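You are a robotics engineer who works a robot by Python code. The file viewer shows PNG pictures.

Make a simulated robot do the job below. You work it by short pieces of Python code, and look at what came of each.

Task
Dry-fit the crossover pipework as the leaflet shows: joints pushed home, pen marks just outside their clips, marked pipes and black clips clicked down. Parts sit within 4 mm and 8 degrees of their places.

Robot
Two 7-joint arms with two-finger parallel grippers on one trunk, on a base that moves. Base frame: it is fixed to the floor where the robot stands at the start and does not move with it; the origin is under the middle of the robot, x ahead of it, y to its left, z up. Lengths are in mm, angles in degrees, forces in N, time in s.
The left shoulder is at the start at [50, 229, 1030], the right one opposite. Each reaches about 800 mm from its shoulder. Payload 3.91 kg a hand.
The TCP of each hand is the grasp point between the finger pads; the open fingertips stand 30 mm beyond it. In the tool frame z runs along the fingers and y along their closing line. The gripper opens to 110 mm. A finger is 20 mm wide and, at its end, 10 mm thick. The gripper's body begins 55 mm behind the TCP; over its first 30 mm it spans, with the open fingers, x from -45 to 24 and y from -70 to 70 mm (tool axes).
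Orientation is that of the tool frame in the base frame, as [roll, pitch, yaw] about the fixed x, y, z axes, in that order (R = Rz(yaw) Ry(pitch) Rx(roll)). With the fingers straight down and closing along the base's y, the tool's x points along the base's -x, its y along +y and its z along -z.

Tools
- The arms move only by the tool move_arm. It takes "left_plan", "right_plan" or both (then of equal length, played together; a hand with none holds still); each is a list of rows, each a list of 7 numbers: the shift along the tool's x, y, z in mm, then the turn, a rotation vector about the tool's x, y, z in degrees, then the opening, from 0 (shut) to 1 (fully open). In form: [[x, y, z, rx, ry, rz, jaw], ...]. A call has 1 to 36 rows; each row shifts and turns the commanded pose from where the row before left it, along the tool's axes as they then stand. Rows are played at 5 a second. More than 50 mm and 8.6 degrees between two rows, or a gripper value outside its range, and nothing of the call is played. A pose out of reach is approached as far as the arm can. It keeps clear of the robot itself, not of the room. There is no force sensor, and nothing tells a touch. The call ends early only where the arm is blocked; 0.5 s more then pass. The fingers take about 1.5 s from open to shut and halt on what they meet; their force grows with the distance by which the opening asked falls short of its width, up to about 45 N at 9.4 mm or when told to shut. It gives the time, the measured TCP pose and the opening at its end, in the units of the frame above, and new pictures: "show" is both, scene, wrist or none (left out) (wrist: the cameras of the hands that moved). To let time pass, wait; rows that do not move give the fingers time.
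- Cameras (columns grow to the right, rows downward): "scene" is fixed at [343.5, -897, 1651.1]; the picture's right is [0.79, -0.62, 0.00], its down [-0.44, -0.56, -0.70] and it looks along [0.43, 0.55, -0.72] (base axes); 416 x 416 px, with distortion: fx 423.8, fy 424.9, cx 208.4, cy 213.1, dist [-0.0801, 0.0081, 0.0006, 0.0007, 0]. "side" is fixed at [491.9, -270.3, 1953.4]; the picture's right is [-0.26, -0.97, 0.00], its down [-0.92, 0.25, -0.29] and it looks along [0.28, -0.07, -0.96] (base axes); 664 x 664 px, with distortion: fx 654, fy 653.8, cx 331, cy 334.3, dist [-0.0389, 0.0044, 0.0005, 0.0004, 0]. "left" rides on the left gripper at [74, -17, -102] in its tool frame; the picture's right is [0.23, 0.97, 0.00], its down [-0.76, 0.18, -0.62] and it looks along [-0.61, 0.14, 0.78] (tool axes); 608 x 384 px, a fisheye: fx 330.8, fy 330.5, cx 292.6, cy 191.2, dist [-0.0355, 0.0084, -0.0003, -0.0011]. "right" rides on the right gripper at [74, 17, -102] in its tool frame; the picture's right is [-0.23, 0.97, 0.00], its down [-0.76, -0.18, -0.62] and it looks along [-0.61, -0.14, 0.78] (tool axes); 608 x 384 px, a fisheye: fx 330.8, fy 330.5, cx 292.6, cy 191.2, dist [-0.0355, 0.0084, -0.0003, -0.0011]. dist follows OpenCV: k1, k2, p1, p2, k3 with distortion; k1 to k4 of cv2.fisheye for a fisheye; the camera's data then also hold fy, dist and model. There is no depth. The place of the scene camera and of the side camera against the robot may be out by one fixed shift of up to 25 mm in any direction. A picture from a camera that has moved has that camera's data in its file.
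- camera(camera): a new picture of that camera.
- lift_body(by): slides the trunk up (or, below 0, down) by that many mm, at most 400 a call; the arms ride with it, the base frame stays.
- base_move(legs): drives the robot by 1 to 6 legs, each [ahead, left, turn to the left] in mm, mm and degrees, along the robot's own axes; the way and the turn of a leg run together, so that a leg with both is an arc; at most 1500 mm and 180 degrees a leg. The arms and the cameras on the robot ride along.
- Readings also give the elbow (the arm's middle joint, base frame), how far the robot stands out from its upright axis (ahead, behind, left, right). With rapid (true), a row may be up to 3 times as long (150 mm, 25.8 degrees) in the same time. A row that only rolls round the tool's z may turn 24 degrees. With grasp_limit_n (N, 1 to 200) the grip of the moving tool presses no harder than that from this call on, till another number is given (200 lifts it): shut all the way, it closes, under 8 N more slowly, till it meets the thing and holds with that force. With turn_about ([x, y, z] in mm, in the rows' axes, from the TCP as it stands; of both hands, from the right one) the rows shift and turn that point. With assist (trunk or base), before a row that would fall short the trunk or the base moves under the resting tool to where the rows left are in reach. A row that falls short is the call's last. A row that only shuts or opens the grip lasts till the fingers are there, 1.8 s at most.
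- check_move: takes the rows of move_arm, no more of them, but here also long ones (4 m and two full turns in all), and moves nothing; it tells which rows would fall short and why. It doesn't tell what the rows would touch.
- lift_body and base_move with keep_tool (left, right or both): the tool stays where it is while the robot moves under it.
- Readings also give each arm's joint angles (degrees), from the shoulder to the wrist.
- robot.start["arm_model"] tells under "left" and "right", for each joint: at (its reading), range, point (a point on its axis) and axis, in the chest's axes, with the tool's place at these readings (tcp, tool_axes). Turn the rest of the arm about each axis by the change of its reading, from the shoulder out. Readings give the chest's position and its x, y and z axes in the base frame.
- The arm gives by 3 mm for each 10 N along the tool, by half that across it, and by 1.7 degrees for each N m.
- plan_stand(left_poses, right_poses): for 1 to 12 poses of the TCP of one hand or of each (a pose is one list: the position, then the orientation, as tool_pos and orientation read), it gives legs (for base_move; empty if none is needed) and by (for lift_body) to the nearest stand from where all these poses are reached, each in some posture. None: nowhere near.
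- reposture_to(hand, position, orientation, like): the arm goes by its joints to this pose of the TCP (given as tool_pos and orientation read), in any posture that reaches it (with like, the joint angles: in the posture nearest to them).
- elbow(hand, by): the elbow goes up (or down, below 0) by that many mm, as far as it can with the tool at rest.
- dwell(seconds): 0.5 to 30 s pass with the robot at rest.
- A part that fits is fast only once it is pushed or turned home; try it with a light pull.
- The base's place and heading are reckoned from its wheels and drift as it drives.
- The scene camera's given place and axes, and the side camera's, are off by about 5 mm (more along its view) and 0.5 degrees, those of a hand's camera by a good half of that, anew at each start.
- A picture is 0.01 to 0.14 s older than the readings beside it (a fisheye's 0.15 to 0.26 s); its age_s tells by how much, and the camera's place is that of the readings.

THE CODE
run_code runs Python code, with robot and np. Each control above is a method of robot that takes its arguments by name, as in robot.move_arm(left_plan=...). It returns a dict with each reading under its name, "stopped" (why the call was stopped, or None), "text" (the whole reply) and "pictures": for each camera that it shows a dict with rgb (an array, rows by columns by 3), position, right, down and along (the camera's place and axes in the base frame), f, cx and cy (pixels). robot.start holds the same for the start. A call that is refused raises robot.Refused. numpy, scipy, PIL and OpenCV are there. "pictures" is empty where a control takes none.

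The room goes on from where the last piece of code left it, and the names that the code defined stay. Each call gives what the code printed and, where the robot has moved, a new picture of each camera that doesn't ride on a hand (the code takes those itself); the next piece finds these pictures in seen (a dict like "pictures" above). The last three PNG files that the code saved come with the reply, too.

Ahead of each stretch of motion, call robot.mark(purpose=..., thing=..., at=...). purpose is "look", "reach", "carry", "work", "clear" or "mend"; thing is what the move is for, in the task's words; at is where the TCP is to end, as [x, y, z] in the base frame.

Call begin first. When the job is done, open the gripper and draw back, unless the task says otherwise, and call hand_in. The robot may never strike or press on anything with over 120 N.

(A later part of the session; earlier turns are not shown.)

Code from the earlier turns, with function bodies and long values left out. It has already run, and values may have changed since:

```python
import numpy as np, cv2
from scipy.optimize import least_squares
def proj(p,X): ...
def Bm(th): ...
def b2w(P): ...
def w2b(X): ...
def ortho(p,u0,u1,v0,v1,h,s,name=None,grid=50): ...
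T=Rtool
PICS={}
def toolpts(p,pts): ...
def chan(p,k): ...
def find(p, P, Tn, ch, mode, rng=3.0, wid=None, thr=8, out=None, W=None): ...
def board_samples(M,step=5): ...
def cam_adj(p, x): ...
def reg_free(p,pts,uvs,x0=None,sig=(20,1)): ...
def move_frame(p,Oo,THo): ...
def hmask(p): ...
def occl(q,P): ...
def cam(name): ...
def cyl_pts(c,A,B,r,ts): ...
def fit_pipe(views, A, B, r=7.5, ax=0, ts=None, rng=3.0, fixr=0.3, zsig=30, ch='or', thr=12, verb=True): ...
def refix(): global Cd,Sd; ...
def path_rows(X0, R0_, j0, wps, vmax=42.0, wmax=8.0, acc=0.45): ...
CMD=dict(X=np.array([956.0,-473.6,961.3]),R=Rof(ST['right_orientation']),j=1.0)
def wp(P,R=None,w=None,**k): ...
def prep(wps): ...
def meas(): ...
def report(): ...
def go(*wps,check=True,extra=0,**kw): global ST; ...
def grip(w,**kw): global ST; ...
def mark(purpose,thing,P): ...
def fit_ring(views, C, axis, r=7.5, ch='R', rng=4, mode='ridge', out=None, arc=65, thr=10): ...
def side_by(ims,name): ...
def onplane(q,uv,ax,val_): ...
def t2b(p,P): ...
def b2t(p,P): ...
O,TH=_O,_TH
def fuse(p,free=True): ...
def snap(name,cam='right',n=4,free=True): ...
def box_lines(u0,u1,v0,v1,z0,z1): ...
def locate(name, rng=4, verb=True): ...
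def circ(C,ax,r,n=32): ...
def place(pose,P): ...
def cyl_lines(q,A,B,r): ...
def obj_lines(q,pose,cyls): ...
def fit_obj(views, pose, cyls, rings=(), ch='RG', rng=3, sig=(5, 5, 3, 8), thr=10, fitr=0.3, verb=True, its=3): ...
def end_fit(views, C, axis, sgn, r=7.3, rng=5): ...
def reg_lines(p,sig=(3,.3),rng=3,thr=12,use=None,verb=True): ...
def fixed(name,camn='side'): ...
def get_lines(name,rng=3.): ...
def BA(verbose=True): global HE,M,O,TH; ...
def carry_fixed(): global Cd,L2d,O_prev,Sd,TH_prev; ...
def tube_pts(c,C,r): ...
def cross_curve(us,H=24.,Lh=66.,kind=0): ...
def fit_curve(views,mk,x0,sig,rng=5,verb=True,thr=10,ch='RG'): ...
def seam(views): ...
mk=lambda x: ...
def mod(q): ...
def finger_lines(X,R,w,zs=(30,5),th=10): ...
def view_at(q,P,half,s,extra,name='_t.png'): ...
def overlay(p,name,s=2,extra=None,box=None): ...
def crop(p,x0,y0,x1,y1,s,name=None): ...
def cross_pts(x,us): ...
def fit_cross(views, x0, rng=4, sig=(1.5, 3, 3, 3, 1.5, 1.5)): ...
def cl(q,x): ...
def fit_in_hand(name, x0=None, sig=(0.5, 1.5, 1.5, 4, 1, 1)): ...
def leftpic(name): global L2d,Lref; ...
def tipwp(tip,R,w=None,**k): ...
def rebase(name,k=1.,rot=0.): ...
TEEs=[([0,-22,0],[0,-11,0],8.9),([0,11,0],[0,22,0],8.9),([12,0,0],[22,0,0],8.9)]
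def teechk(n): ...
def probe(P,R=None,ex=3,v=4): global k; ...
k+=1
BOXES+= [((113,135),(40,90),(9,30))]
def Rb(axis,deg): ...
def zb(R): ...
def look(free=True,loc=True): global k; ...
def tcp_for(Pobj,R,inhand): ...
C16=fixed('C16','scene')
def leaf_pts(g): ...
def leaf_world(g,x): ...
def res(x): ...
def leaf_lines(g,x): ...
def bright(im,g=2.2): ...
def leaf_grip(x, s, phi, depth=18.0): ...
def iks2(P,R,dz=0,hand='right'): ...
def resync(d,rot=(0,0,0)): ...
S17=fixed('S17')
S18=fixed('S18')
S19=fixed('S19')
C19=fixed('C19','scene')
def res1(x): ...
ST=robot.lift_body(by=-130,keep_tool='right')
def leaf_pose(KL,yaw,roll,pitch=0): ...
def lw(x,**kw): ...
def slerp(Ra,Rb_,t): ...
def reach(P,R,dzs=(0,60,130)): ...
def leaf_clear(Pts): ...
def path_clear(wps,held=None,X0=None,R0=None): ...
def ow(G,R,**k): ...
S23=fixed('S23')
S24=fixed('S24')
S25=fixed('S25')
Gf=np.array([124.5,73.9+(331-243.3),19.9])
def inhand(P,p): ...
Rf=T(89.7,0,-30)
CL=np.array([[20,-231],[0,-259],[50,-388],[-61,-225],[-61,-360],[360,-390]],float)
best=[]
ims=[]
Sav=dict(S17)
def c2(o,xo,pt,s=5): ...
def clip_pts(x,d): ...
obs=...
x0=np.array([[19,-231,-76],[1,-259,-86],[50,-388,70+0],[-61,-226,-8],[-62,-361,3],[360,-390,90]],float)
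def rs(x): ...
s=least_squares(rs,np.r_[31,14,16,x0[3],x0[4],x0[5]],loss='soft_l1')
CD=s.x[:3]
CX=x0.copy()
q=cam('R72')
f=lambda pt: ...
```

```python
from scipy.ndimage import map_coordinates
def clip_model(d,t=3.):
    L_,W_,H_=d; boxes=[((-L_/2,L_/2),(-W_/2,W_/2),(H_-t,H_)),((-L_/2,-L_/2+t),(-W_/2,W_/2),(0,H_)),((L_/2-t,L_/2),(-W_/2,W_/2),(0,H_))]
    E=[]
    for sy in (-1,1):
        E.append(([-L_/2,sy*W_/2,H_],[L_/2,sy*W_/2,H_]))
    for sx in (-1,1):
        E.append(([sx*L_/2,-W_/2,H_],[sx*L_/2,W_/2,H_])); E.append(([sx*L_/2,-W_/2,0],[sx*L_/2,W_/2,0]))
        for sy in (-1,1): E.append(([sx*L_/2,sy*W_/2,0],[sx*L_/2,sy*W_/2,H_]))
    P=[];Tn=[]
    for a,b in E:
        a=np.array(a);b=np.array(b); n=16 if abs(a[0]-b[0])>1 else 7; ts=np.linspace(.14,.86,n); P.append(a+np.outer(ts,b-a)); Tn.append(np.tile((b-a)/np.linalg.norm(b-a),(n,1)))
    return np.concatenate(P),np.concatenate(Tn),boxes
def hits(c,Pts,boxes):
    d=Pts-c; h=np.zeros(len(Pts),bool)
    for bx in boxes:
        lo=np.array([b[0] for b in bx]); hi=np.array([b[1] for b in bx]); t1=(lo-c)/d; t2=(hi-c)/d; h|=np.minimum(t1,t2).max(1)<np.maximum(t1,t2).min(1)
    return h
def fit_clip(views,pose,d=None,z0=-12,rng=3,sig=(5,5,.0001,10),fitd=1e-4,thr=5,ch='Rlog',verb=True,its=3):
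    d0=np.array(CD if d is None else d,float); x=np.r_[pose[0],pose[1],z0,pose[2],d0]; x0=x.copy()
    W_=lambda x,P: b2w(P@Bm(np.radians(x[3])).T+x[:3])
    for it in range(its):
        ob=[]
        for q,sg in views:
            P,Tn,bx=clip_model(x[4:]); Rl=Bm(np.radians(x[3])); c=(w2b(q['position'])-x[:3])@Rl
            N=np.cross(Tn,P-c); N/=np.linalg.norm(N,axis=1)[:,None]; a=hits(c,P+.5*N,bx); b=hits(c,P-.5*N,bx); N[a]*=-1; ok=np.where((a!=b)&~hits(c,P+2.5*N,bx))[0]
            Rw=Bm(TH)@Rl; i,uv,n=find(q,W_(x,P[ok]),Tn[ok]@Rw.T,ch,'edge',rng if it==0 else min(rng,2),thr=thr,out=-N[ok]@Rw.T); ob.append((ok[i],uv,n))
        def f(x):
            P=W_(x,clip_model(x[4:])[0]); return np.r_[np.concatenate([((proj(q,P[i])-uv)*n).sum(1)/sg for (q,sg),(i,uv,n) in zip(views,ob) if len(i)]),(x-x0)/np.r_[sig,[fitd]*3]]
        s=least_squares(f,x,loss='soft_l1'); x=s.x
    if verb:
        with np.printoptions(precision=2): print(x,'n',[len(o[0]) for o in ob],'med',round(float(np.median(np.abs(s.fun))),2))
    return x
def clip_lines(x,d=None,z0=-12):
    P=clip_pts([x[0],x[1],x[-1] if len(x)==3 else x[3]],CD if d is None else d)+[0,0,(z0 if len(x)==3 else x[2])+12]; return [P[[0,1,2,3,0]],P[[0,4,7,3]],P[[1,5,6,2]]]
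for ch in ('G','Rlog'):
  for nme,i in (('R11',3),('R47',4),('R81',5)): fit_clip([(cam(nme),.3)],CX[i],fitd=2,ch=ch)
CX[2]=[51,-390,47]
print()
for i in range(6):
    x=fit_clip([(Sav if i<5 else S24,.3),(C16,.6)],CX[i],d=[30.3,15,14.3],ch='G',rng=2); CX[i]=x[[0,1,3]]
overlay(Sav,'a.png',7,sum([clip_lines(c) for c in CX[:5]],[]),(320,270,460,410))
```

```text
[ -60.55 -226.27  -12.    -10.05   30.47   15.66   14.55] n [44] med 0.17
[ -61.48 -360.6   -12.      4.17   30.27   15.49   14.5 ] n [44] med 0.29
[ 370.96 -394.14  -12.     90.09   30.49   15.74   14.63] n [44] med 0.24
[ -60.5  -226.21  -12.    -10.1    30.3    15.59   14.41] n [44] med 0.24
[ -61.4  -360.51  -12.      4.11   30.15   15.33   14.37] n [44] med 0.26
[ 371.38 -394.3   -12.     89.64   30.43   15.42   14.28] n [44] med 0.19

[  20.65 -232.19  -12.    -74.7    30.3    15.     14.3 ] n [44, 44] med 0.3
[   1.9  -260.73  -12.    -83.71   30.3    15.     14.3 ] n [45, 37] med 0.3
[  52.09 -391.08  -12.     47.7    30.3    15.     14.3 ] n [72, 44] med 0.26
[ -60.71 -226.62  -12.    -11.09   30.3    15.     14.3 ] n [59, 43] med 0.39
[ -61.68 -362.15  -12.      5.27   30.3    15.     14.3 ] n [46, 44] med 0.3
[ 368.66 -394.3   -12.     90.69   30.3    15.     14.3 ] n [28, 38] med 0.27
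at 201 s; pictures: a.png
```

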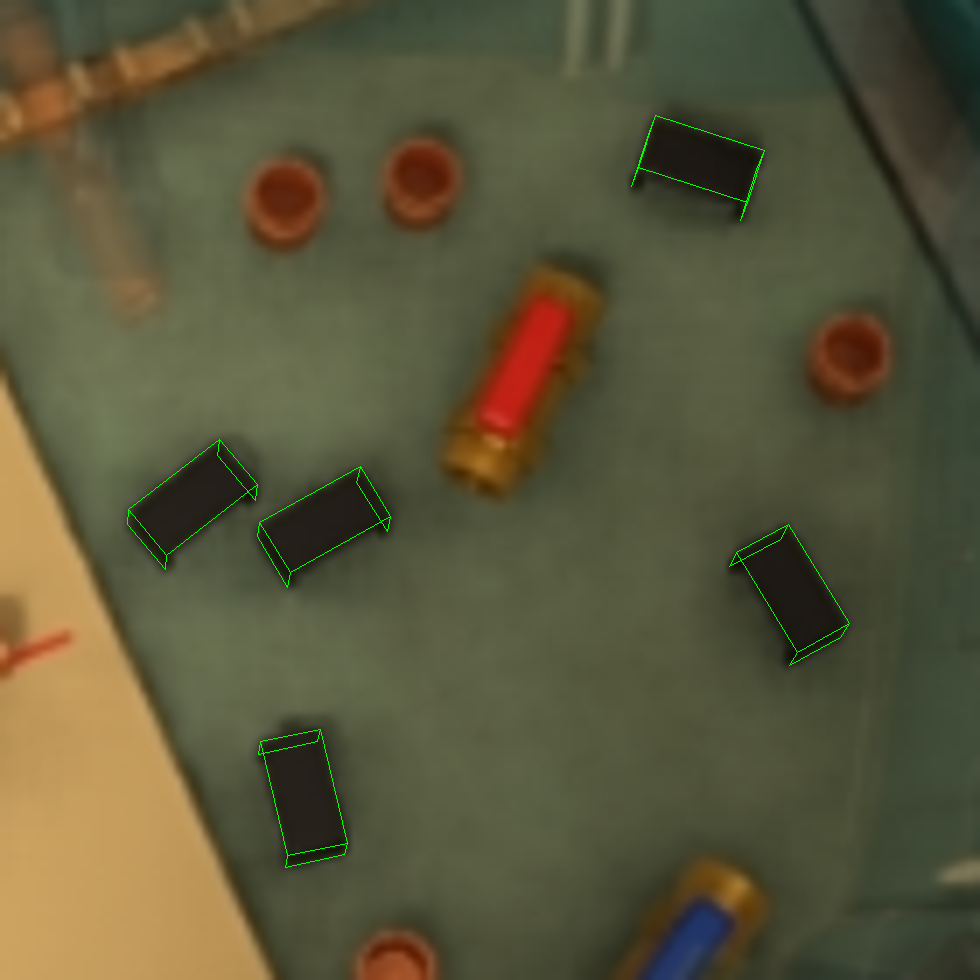

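```python
CD=np.array([30.2,15.3,14.3])
def cyaw(a):
    y=(a+90)%180
    return y
mark('clear','short cold main pipe',w2b(CMD['X'])+[0,0,125])
c0=ST['chest position'][2]; ST=robot.lift_body(by=125); dzc=ST['chest position'][2]-c0; CMD['X']=CMD['X']+[0,0,dzc]; print(dzc); report()
n=look(); S30=fixed('S30')
c=CX[0]; Rg=T(cyaw(c[2]),0,0); Pg=np.array([c[0],c[1],21.])
mark('reach','black clip',Pg)
W=[wp([70,-60,150],T(60,0,-14),30,b=60),wp(Pg+[0,0,75],Rg,36,b=30),wp(Pg+[0,0,36],Rg,36,v=25)]
path_clear(W)
go(*W,extra=3)
n=look(); q=cam(n); S31=fixed('S31')
x=fit_clip([(q,.3)],c,ch='G',rng=5)
print(fit_obj([(S31,.3)],[124.6,64.7,19.9,180],TEEs,[],rng=2,sig=(5,5,.0001,8),verb=False).round(2))
print('cold ends',-169.3+end_fit([S31],[124.5,-169.3,19.9],[0,1,0],-1,rng=4),169.3+end_fit([S31],[124.5,169.3,19.9],[0,1,0],1,rng=4),'hot',169.3+end_fit([S31],[0,169.3,19.9],[0,1,0],1,rng=4))
side_by([bright(overlay(q,None,4,clip_lines(x[:4]),(170,20,410,220)),1.5),ortho(S31,-30,190,-220,220,20,2)],'a.png')
```

```text
126.59999999999991
t 203.1 tcp [123.2 150.4 165.1] err [-1.2  0.2 -0.8] rot [0.2, 0.43, 0.36] w 24.2 q [ 65  33 -68  75  78 -63 -19] chest 1264.1 
true tcp [124.4 149.6 164.6] - cmd [-0.1 -0.6 -1.4] rot [-0.16, 0.34, 0.31] n 11 med 0.03
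rows 14 clear of leaflet: hand 99 held None
t 206.5 tcp [  20.6 -233.4   54.8] err [-0.  -1.2 -2.2] rot [-0.1, -0.03, 0.21] w 36.4 q [ 37  84 -73 118  66 -61  59] chest 1264.1 
true tcp [  20.7 -233.4   55.9] - cmd [ 0.  -1.2 -1.1] rot [-0.29, 0.08, 0.25] n 19 med 0.06
[  20.41 -231.95  -12.    -74.87   30.2    15.3    14.3 ] n [45] med 0.84
[124.8  64.4  19.9 179. ]
cold ends [-170.8] [169.2] hot [170.]
at 207 s; pictures: scene, side, a.png
```

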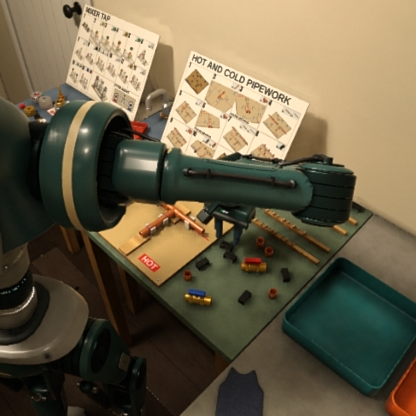

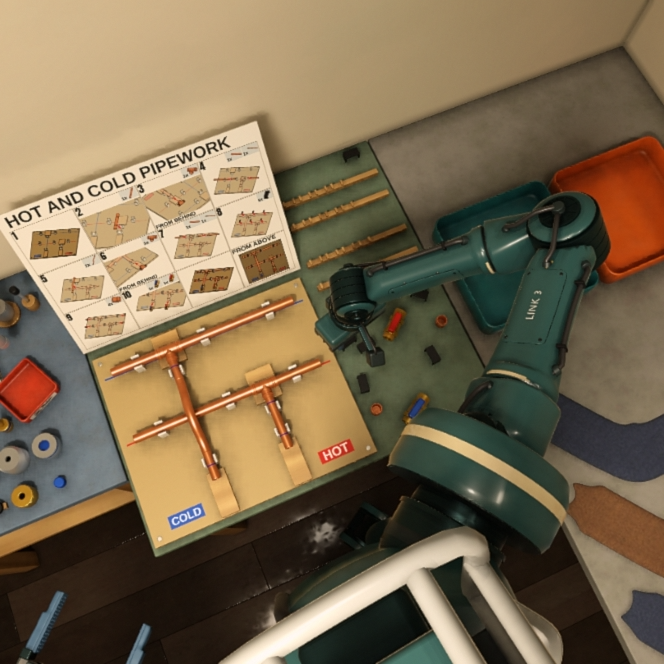

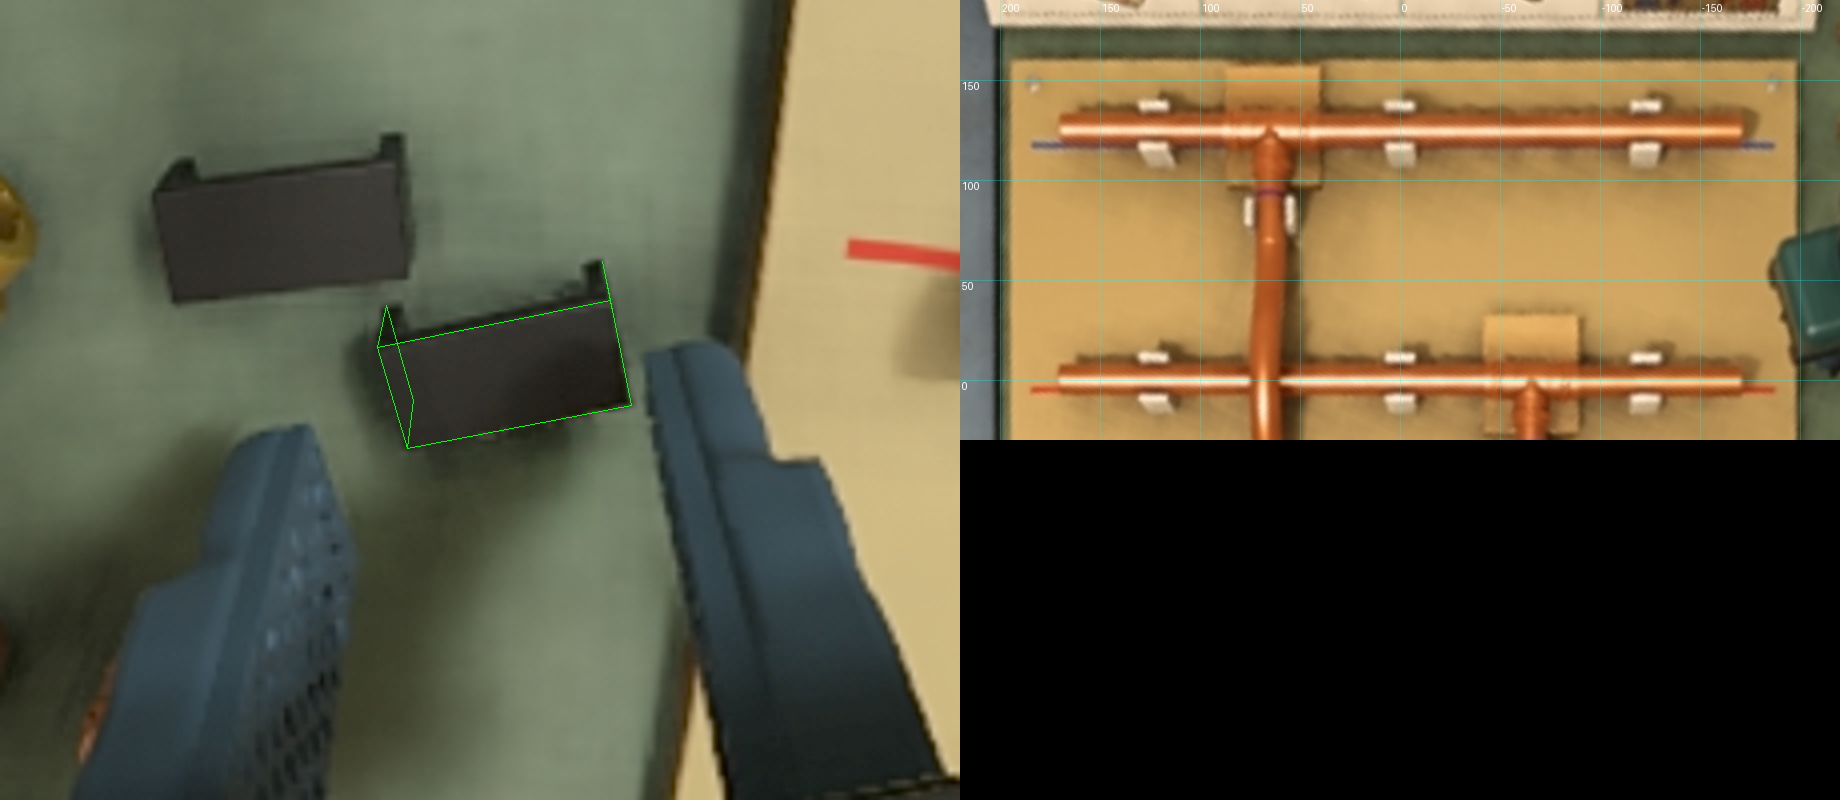

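```python
resync([0,-.9,-1.3],[-.15,.1,.25])
x1=fit_clip([(q,.3)],CX[1],ch='G',rng=5); CX[1]=x1[[0,1,3]]
Rg=T(cyaw(x[3]),0,0); Pg=np.array([x[0],x[1]-.4,21.5])
go(wp(Pg,Rg,35.5,v=14),extra=1)
grip(0)
Rf=T(90,0,0); Sd_=np.array([0,-123.5])
mark('carry','black clip',[0,-123.5,52])
go(wp(Pg+[0,0,30],Rg,v=25,b=12),wp([8,-175,80],T(60,0,0),b=25),wp([0,-123.5,71],Rf,v=30),extra=3)
n=look(); q=cam(n); p=PICS[n]
tz=w2b(p['Xt']); x=fit_clip([(dict(q,mask=np.ones_like(p['mask'])),.3)],[tz[0],tz[1],0],z0=tz[2]-33.5,ch='G',rng=4)
side_by([bright(overlay(q,None,5,clip_lines(x[:4]),(190,20,390,200)),1.5),overlay(q,None,1.3)],'a.png')
```

```text
[   1.89 -260.69  -12.    -83.68   30.2    15.3    14.3 ] n [46] med 0.92
t 207.8 tcp [  20.3 -231.2   21.2] err [-0.1  1.2 -0.3] rot [0.34, -0.12, -0.22] w 36.4 q [ 34  80 -75 114  63 -58  61] chest 1264.1 
t 208.3 tcp [  20.3 -231.3   21.2] err [-0.2  1.1 -0.3] rot [0.34, -0.12, -0.22] w 29.6 q [ 34  80 -75 114  63 -58  61] chest 1264.1 
t 211.6 tcp [  -0.5 -123.1   71.6] err [-0.5  0.4  0.6] rot [0.3, -0.1, -0.09] w 29.6 q [ 48  67 -76 119  63 -76  -1] chest 1264.4 
true tcp [   0.3 -123.4   71.3] - cmd [0.3 0.1 0.3] rot [0.32, -0.16, -0.09] n 119 med 0.09
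[   0.7  -122.89   37.84   -0.25   30.2    15.3    14.3 ] n [50] med 0.93
at 212 s; pictures: scene, side, a.png
```

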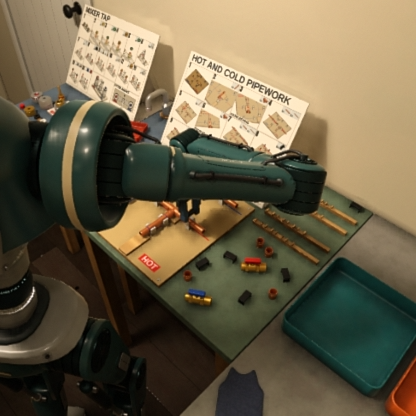

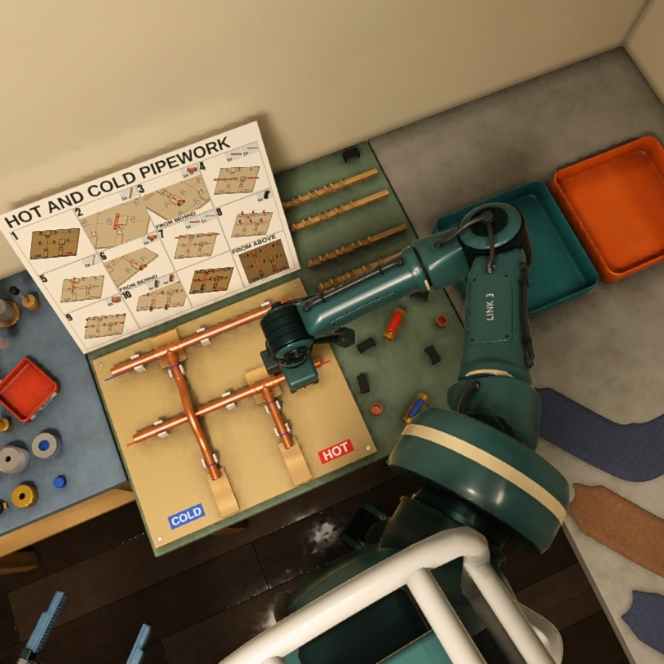

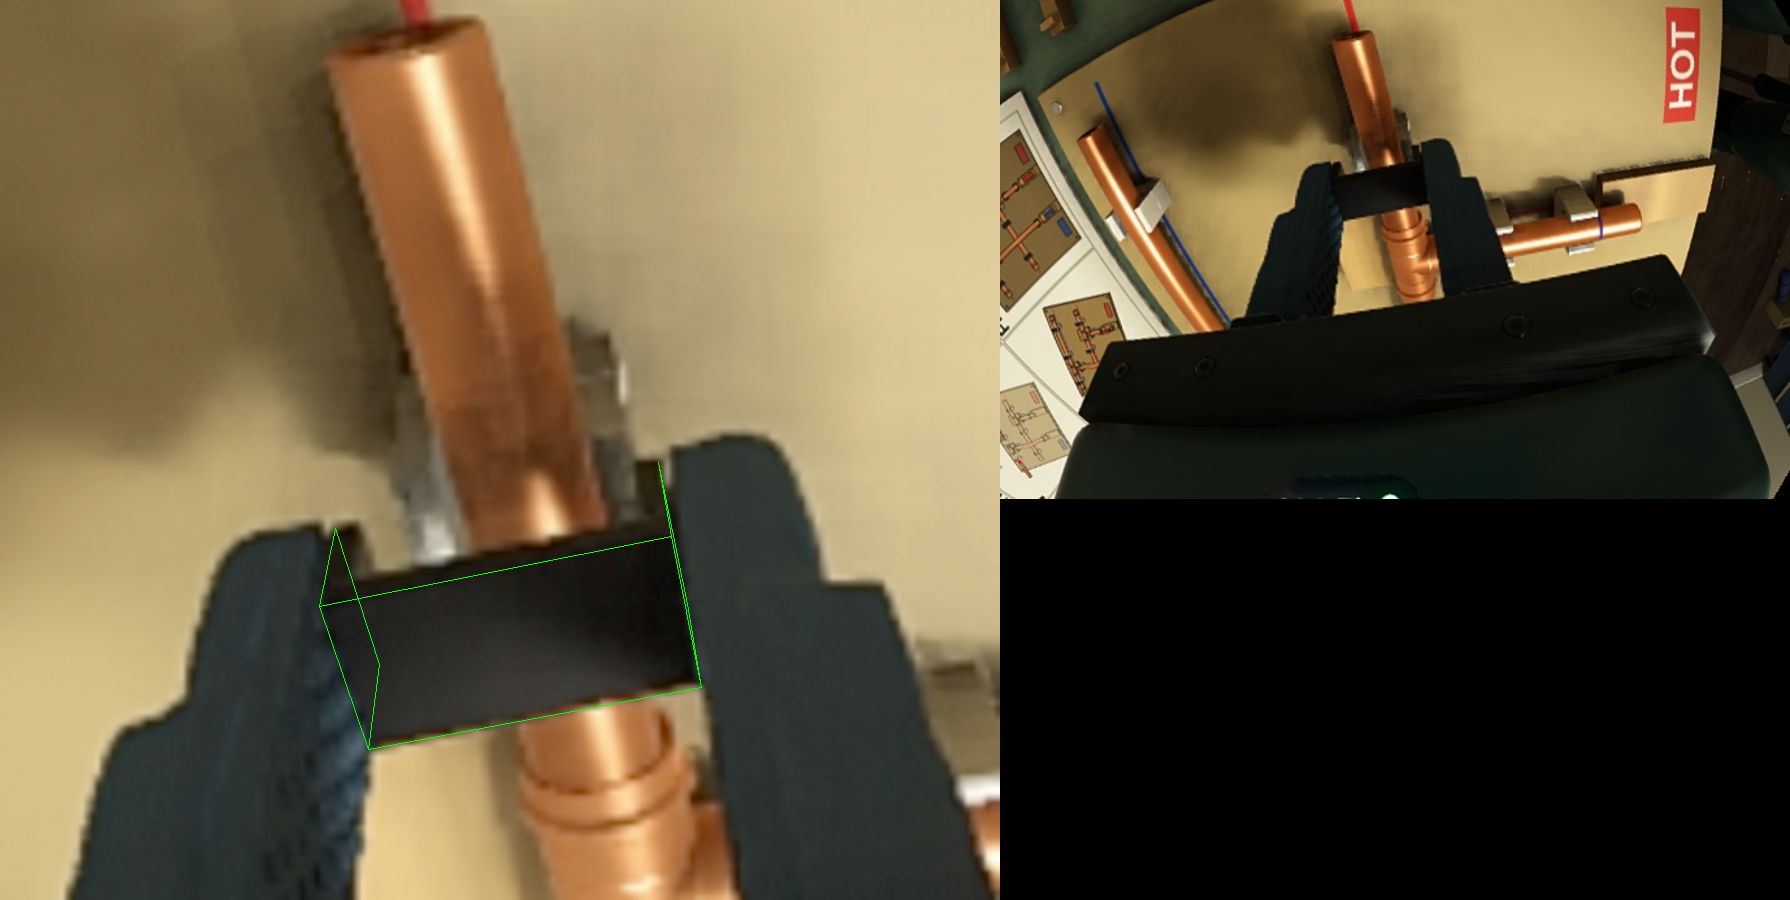

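```python
def zchk(free=False,show=None):
    n=look(free=free); p=PICS[n]; tz=w2b(p['Xt']); return n,tz
go(wp([-.4,-123.9,55],Rf,v=8),extra=3)
n,tz=zchk()
go(wp([-.4,-123.9,50],Rf,v=4),extra=3)
n2,tz=zchk()
L32=leftpic('L32')
side_by([bright(crop(PICS[n],190,20,390,200,4),1.6),bright(crop(PICS[n2],190,20,390,200,4),1.6)],'a.png')
view_at(L32,[0,-123.5,25],30,12,[]).save('b.png')
```

```text
t 212.9 tcp [  -0.  -124.5   56.5] err [ 0.4 -0.6  1.5] rot [0.3, -0.2, -0.19] w 29.6 q [ 46  66 -77 117  61 -74  -1] chest 1264.4 
true tcp [   0.1 -123.1   55.3] - cmd [0.5 0.8 0.3] rot [0.35, -0.12, -0.13] n 117 med 0.1
t 214.0 tcp [  -0.5 -123.2   51.1] err [-0.1  0.7  1.1] rot [0.3, -0.2, -0.19] w 29.6 q [ 46  65 -78 117  61 -73  -1] chest 1264.4 
true tcp [   0.2 -122.9   51.2] - cmd [0.6 1.  1.2] rot [0.41, -0.12, -0.12] n 116 med 0.1
reg [-0.07, -0.15, 0.11, -0.01, 0.01, -0.01] 147 0.281
at 214 s; pictures: scene, side, a.png, b.png
```

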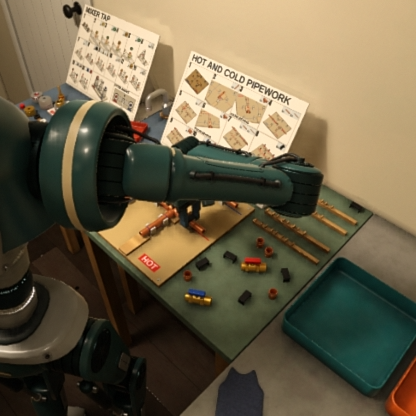

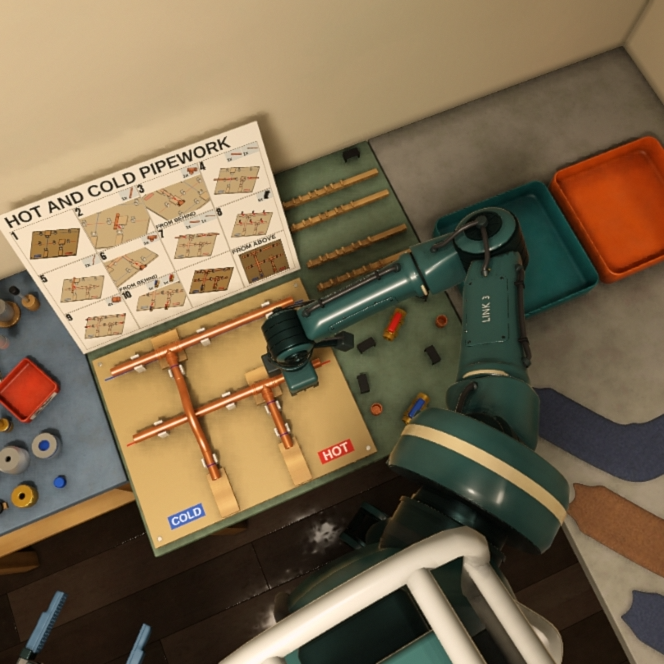

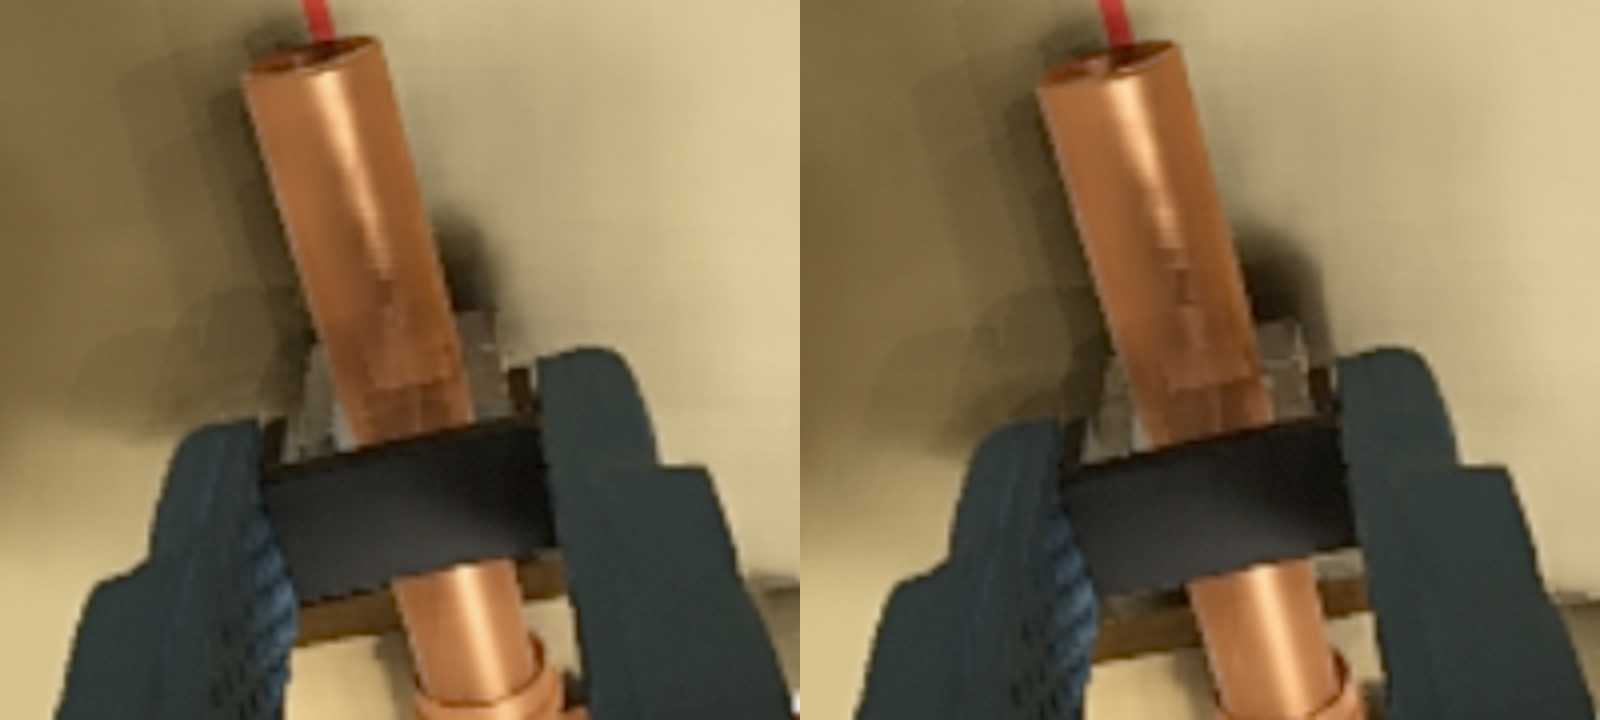

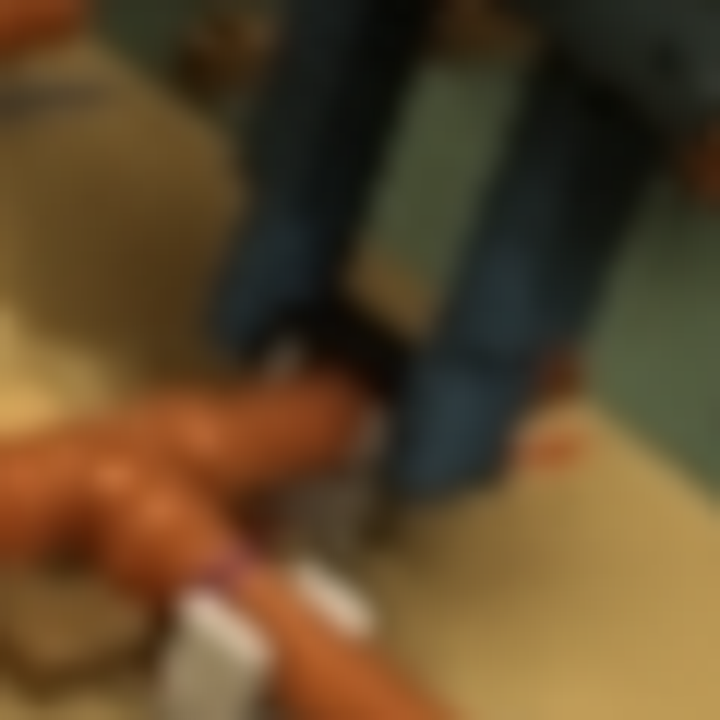

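```python
mark('work','black clip, clicked down',[0,-123.5,50])
go(wp([-.4,-124.1,41],Rf,v=5),extra=3)
n3,tz=zchk()
go(wp([-.4,-124.1,53],Rf,v=6),extra=3)
n4,tz=zchk()
side_by([bright(crop(PICS[n3],190,20,390,200,4),1.6),bright(crop(PICS[n4],190,20,390,200,4),1.6)],'a.png')
```

```text
t 215.3 tcp [  -0.  -121.6   50.5] err [0.4 2.5 9.5] rot [0.4, -0.2, -0.19] w 29.6 q [ 46  65 -77 116  61 -73  -1] chest 1264.1 
true tcp [  -0.  -122.4   50. ] - cmd [0.4 1.7 9. ] rot [0.52, -0.14, -0.13] n 114 med 0.1
t 216.6 tcp [  -1.1 -123.1   53.2] err [-0.7  1.   0.2] rot [0.3, -0.1, -0.19] w 29.6 q [ 46  66 -77 117  61 -74  -1] chest 1264.2 
true tcp [  -0.  -124.    53.2] - cmd [0.4 0.1 0.2] rot [0.36, -0.13, -0.15] n 116 med 0.11
at 217 s; pictures: scene, side, a.png
```

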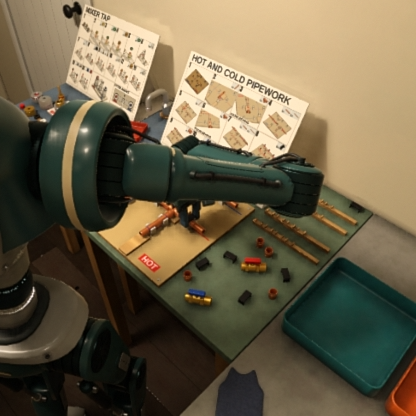

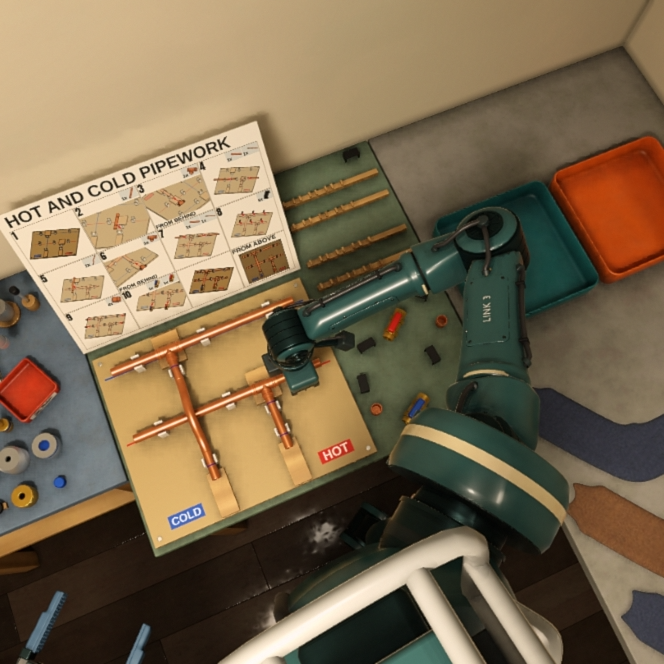

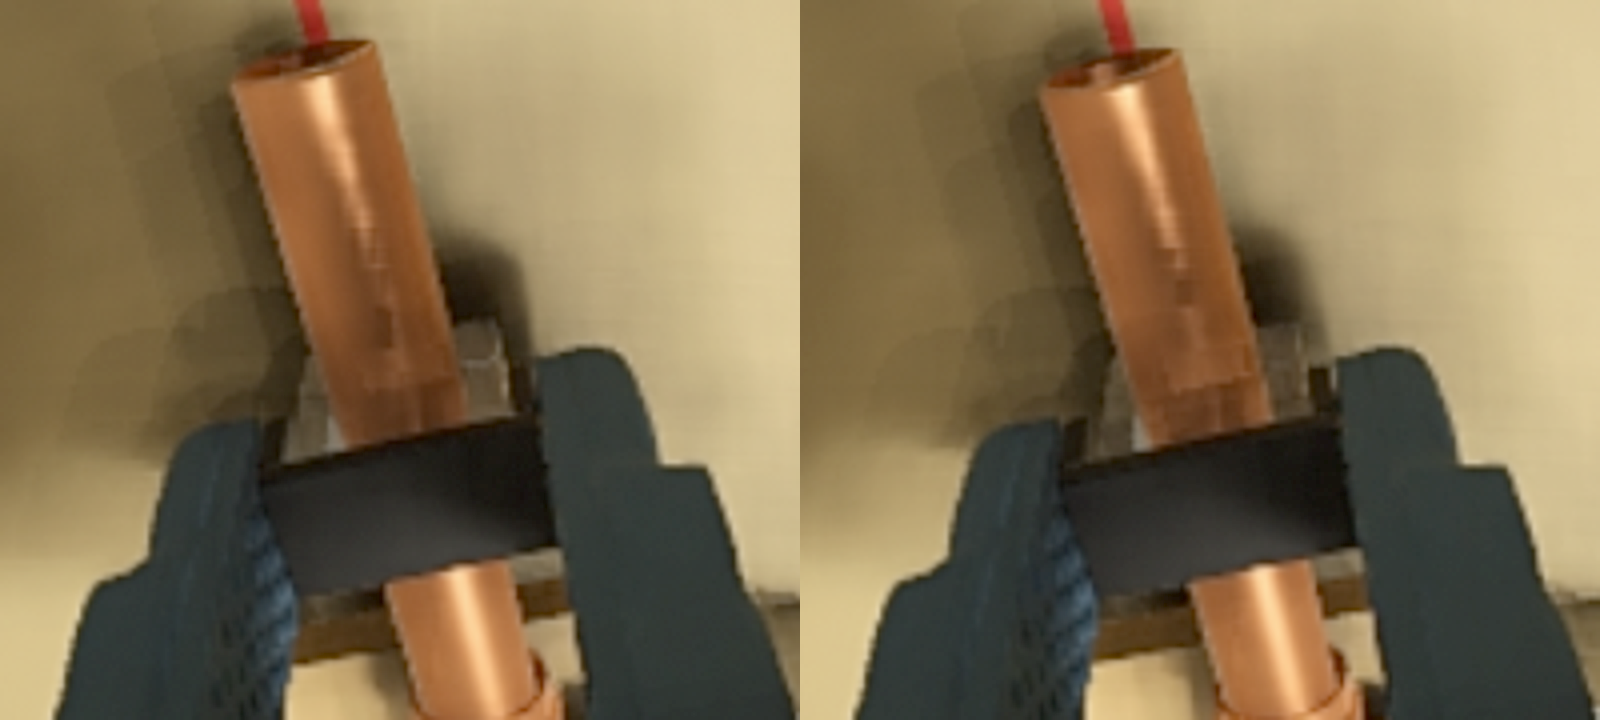

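```python
names=[nm for nm in PICS if nm[0]=='R' and nm[1:].isdigit() and 'Xt' in PICS[nm]]
def seen_(P,maxd=230):
    o=[]
    for nm in names:
        qq=cam(nm); X=b2w(P); uv=proj(qq,X)[0]; d=np.linalg.norm(X-qq['position'])
        if 20<uv[0]<590 and 15<uv[1]<370 and d<maxd and PICS[nm]['mask'][int(uv[1]),int(uv[0])] and (X-qq['position'])@qq['along']>0: o.append((nm,round(d),w2b(qq['position']).round().tolist()))
    return o
print(seen_([0,-123.5,27])); print(seen_([124.3,-123.5,27])); print(k)
```

```text
[('R13', 155, [92.0, -82.0, 144.0]), ('R14', 144, [71.0, -82.0, 145.0]), ('R15', 144, [71.0, -81.0, 144.0]), ('R70', 189, [-0.0, -273.0, 144.0]), ('R71', 189, [-0.0, -273.0, 144.0]), ('R78', 174, [108.0, -204.0, 137.0]), ('R79', 155, [107.0, -192.0, 116.0]), ('R80', 152, [108.0, -183.0, 116.0]), ('R87', 180, [-53.0, -236.0, 158.0]), ('R88', 163, [-17.0, -196.0, 172.0]), ('R89', 149, [-17.0, -195.0, 156.0]), ('R90', 145, [-17.0, -195.0, 152.0]), ('R91', 144, [-17.0, -195.0, 151.0]), ('R92', 148, [-17.0, -196.0, 154.0])]
[('R20', 213, [-16.0, -234.0, 143.0]), ('R21', 213, [-16.0, -233.0, 143.0]), ('R22', 213, [-16.0, -235.0, 143.0]), ('R70', 227, [-0.0, -273.0, 144.0]), ('R71', 226, [-0.0, -273.0, 144.0]), ('R72', 160, [63.0, -223.0, 136.0]), ('R77', 174, [41.0, -224.0, 143.0]), ('R78', 137, [108.0, -204.0, 137.0]), ('R79', 113, [107.0, -192.0, 116.0]), ('R80', 108, [108.0, -183.0, 116.0]), ('R88', 215, [-17.0, -196.0, 172.0]), ('R89', 205, [-17.0, -195.0, 156.0]), ('R90', 202, [-17.0, -195.0, 152.0]), ('R91', 201, [-17.0, -195.0, 151.0]), ('R92', 204, [-17.0, -196.0, 154.0])]
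93
at 217 s; pictures: none, as the robot has not moved
```

```python
def sad_lines(u,v,hw=12,hl=7,H=27.5):
    return box_lines((u-hw,u+hw),(v-hl,v+hl),(0,H)) if False else [np.array([[u+a*hw,v+b*hl,z] for a,b in ((-1,-1),(1,-1),(1,1),(-1,1),(-1,-1))]) for z in (0,H)]
ims=[view_at(cam(nm),[0,-123.5,14],45,6.5,sad_lines(0,-123.5)) for nm in ('R13','R79','R87')]
side_by(ims,'a.png')
ims=[view_at(cam(nm),[124.3,-123.5,14],45,6.5,sad_lines(124.3,-123.5)) for nm in ('R77','R71','R89')]
side_by(ims,'b.png')
ims=[bright(view_at(cam(nm),[0,-123.5,20],50,6,sad_lines(0,-123.5)),1.8) for nm in ('R88','R90','R91')]
side_by(ims,'c.png')
```

```text
at 217 s; pictures: a.png, b.png, c.png
```

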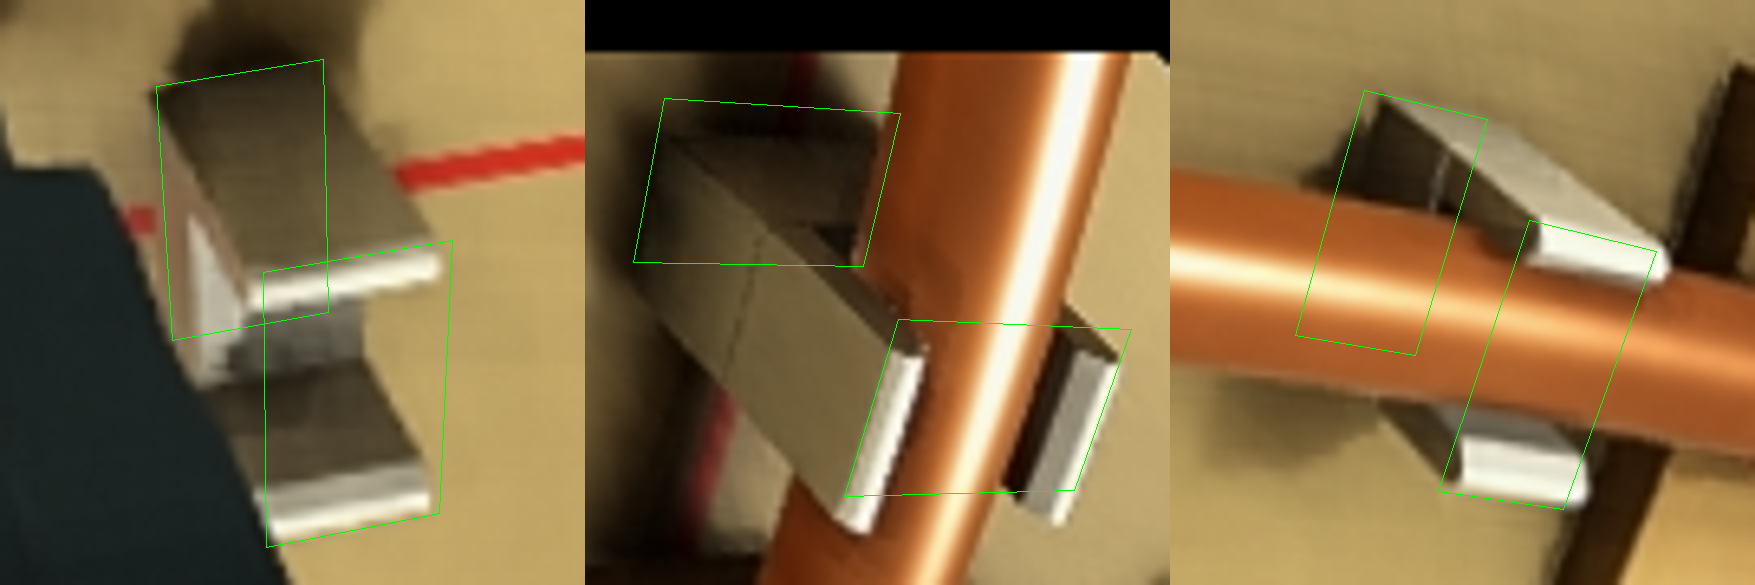

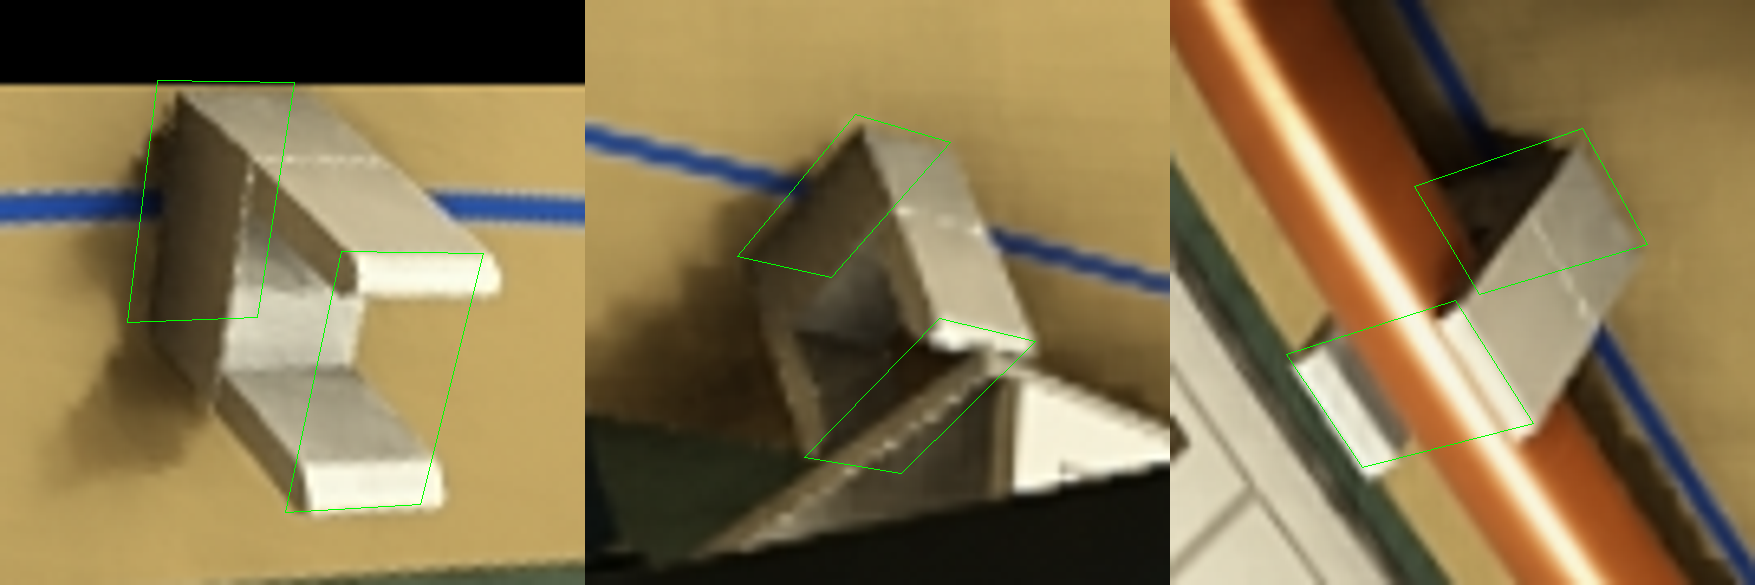

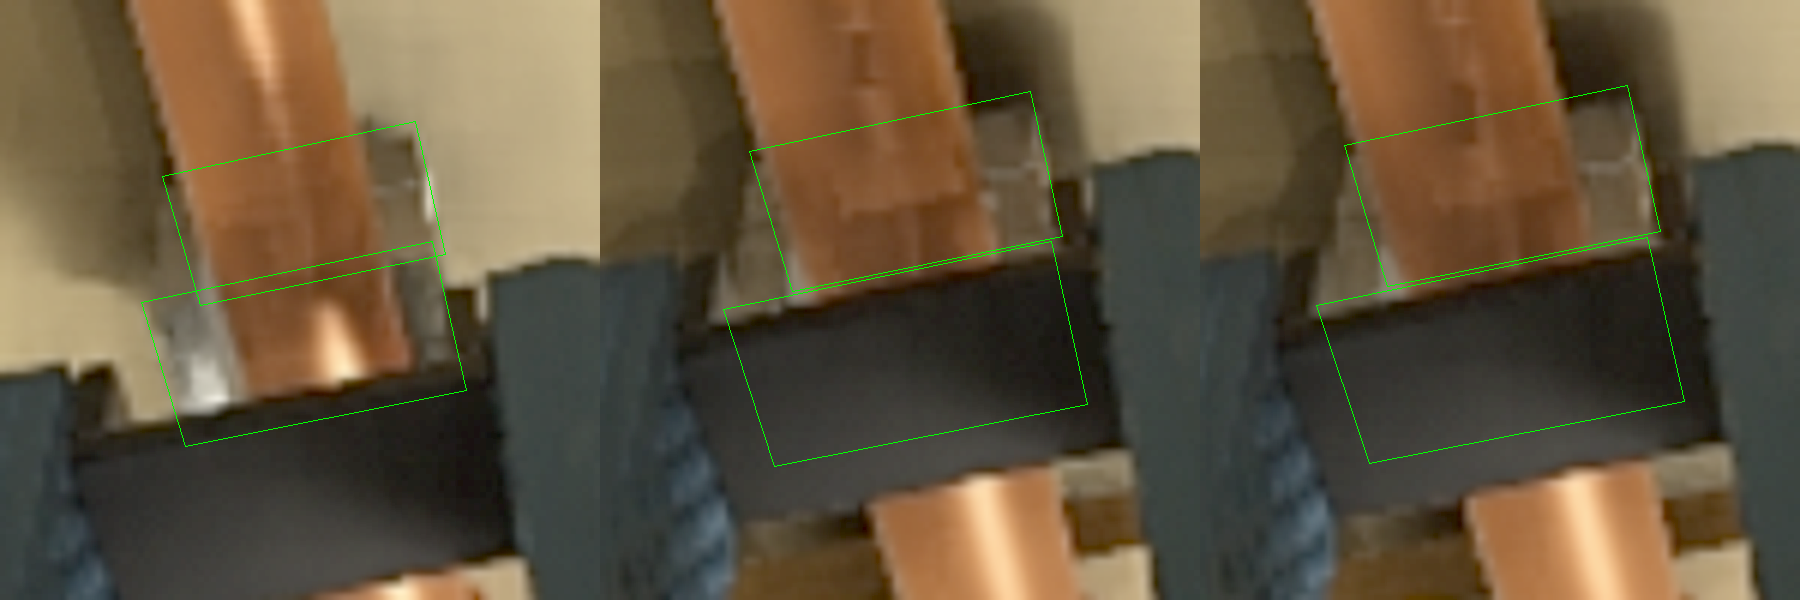

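```python
vv=-122.9
go(wp([-.4,vv+.2,65],Rf,v=8),wp([-.4,vv,47.5],Rf,v=7),extra=3)
n1,tz=zchk()
go(wp([-.4,vv-.8,37],Rf,v=5),extra=3)
n2,tz=zchk()
def clip_now(n):
    p=PICS[n]; q=cam(n); tz=w2b(p['Xt']); return fit_clip([(dict(q,mask=np.ones_like(p['mask'])),.3)],[tz[0],tz[1]+.5,0],z0=tz[2]-33.5,ch='G',rng=3,sig=(5,5,.0001,10))
for nm in ('R88','R89','R90','R91','R92',n1,n2):
    x=clip_now(nm); print('   in hand',inhand(x[:3],PICS[nm]))
side_by([bright(crop(PICS[n1],190,20,390,200,4),1.6),bright(crop(PICS[n2],190,20,390,200,4),1.6)],'a.png')
```

```text
t 218.3 tcp [   0.3 -122.6   50.5] err [0.7 0.3 3. ] rot [0.5, -0.0, -0.19] w 29.6 q [ 47  65 -79 116  61 -73  -1] chest 1264.0 
true tcp [   0.  -122.3   50. ] - cmd [0.4 0.6 2.5] rot [0.41, -0.02, -0.11] n 115 med 0.09
t 219.6 tcp [   0.3 -122.7   50.5] err [ 0.7  1.  13.5] rot [0.6, -0.1, -0.19] w 29.6 q [ 47  65 -79 116  61 -72  -1] chest 1264.2 
true tcp [  -0.1 -122.4   50. ] - cmd [ 0.3  1.3 13. ] rot [0.67, -0.21, -0.11] n 115 med 0.1
[   0.71 -122.89   37.84   -0.25   30.2    15.3    14.3 ] n [50] med 0.93
   in hand [-0.3 -0.3 33.5]
[   0.44 -122.61   21.79   -1.16   30.2    15.3    14.3 ] n [47] med 0.82
   in hand [-0.2 -0.2 33.5]
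[   0.57 -122.37   17.65   -0.78   30.2    15.3    14.3 ] n [47] med 0.84
   in hand [-0.2 -0.3 33.5]
[   0.35 -121.83   16.47   -1.13   30.2    15.3    14.3 ] n [50] med 0.57
   in hand [-0.2 -0.3 33.5]
[   0.33 -123.53   19.69   -1.23   30.2    15.3    14.3 ] n [47] med 0.65
   in hand [-0.2 -0.3 33.5]
[   0.31 -121.79   16.49   -1.06   30.2    15.3    14.3 ] n [49] med 0.56
   in hand [-0.3 -0.3 33.5]
[   0.31 -121.92   16.47   -1.2    30.2    15.3    14.3 ] n [48] med 0.62
   in hand [-0.1 -0.2 33.5]
at 220 s; pictures: scene, side, a.png
```

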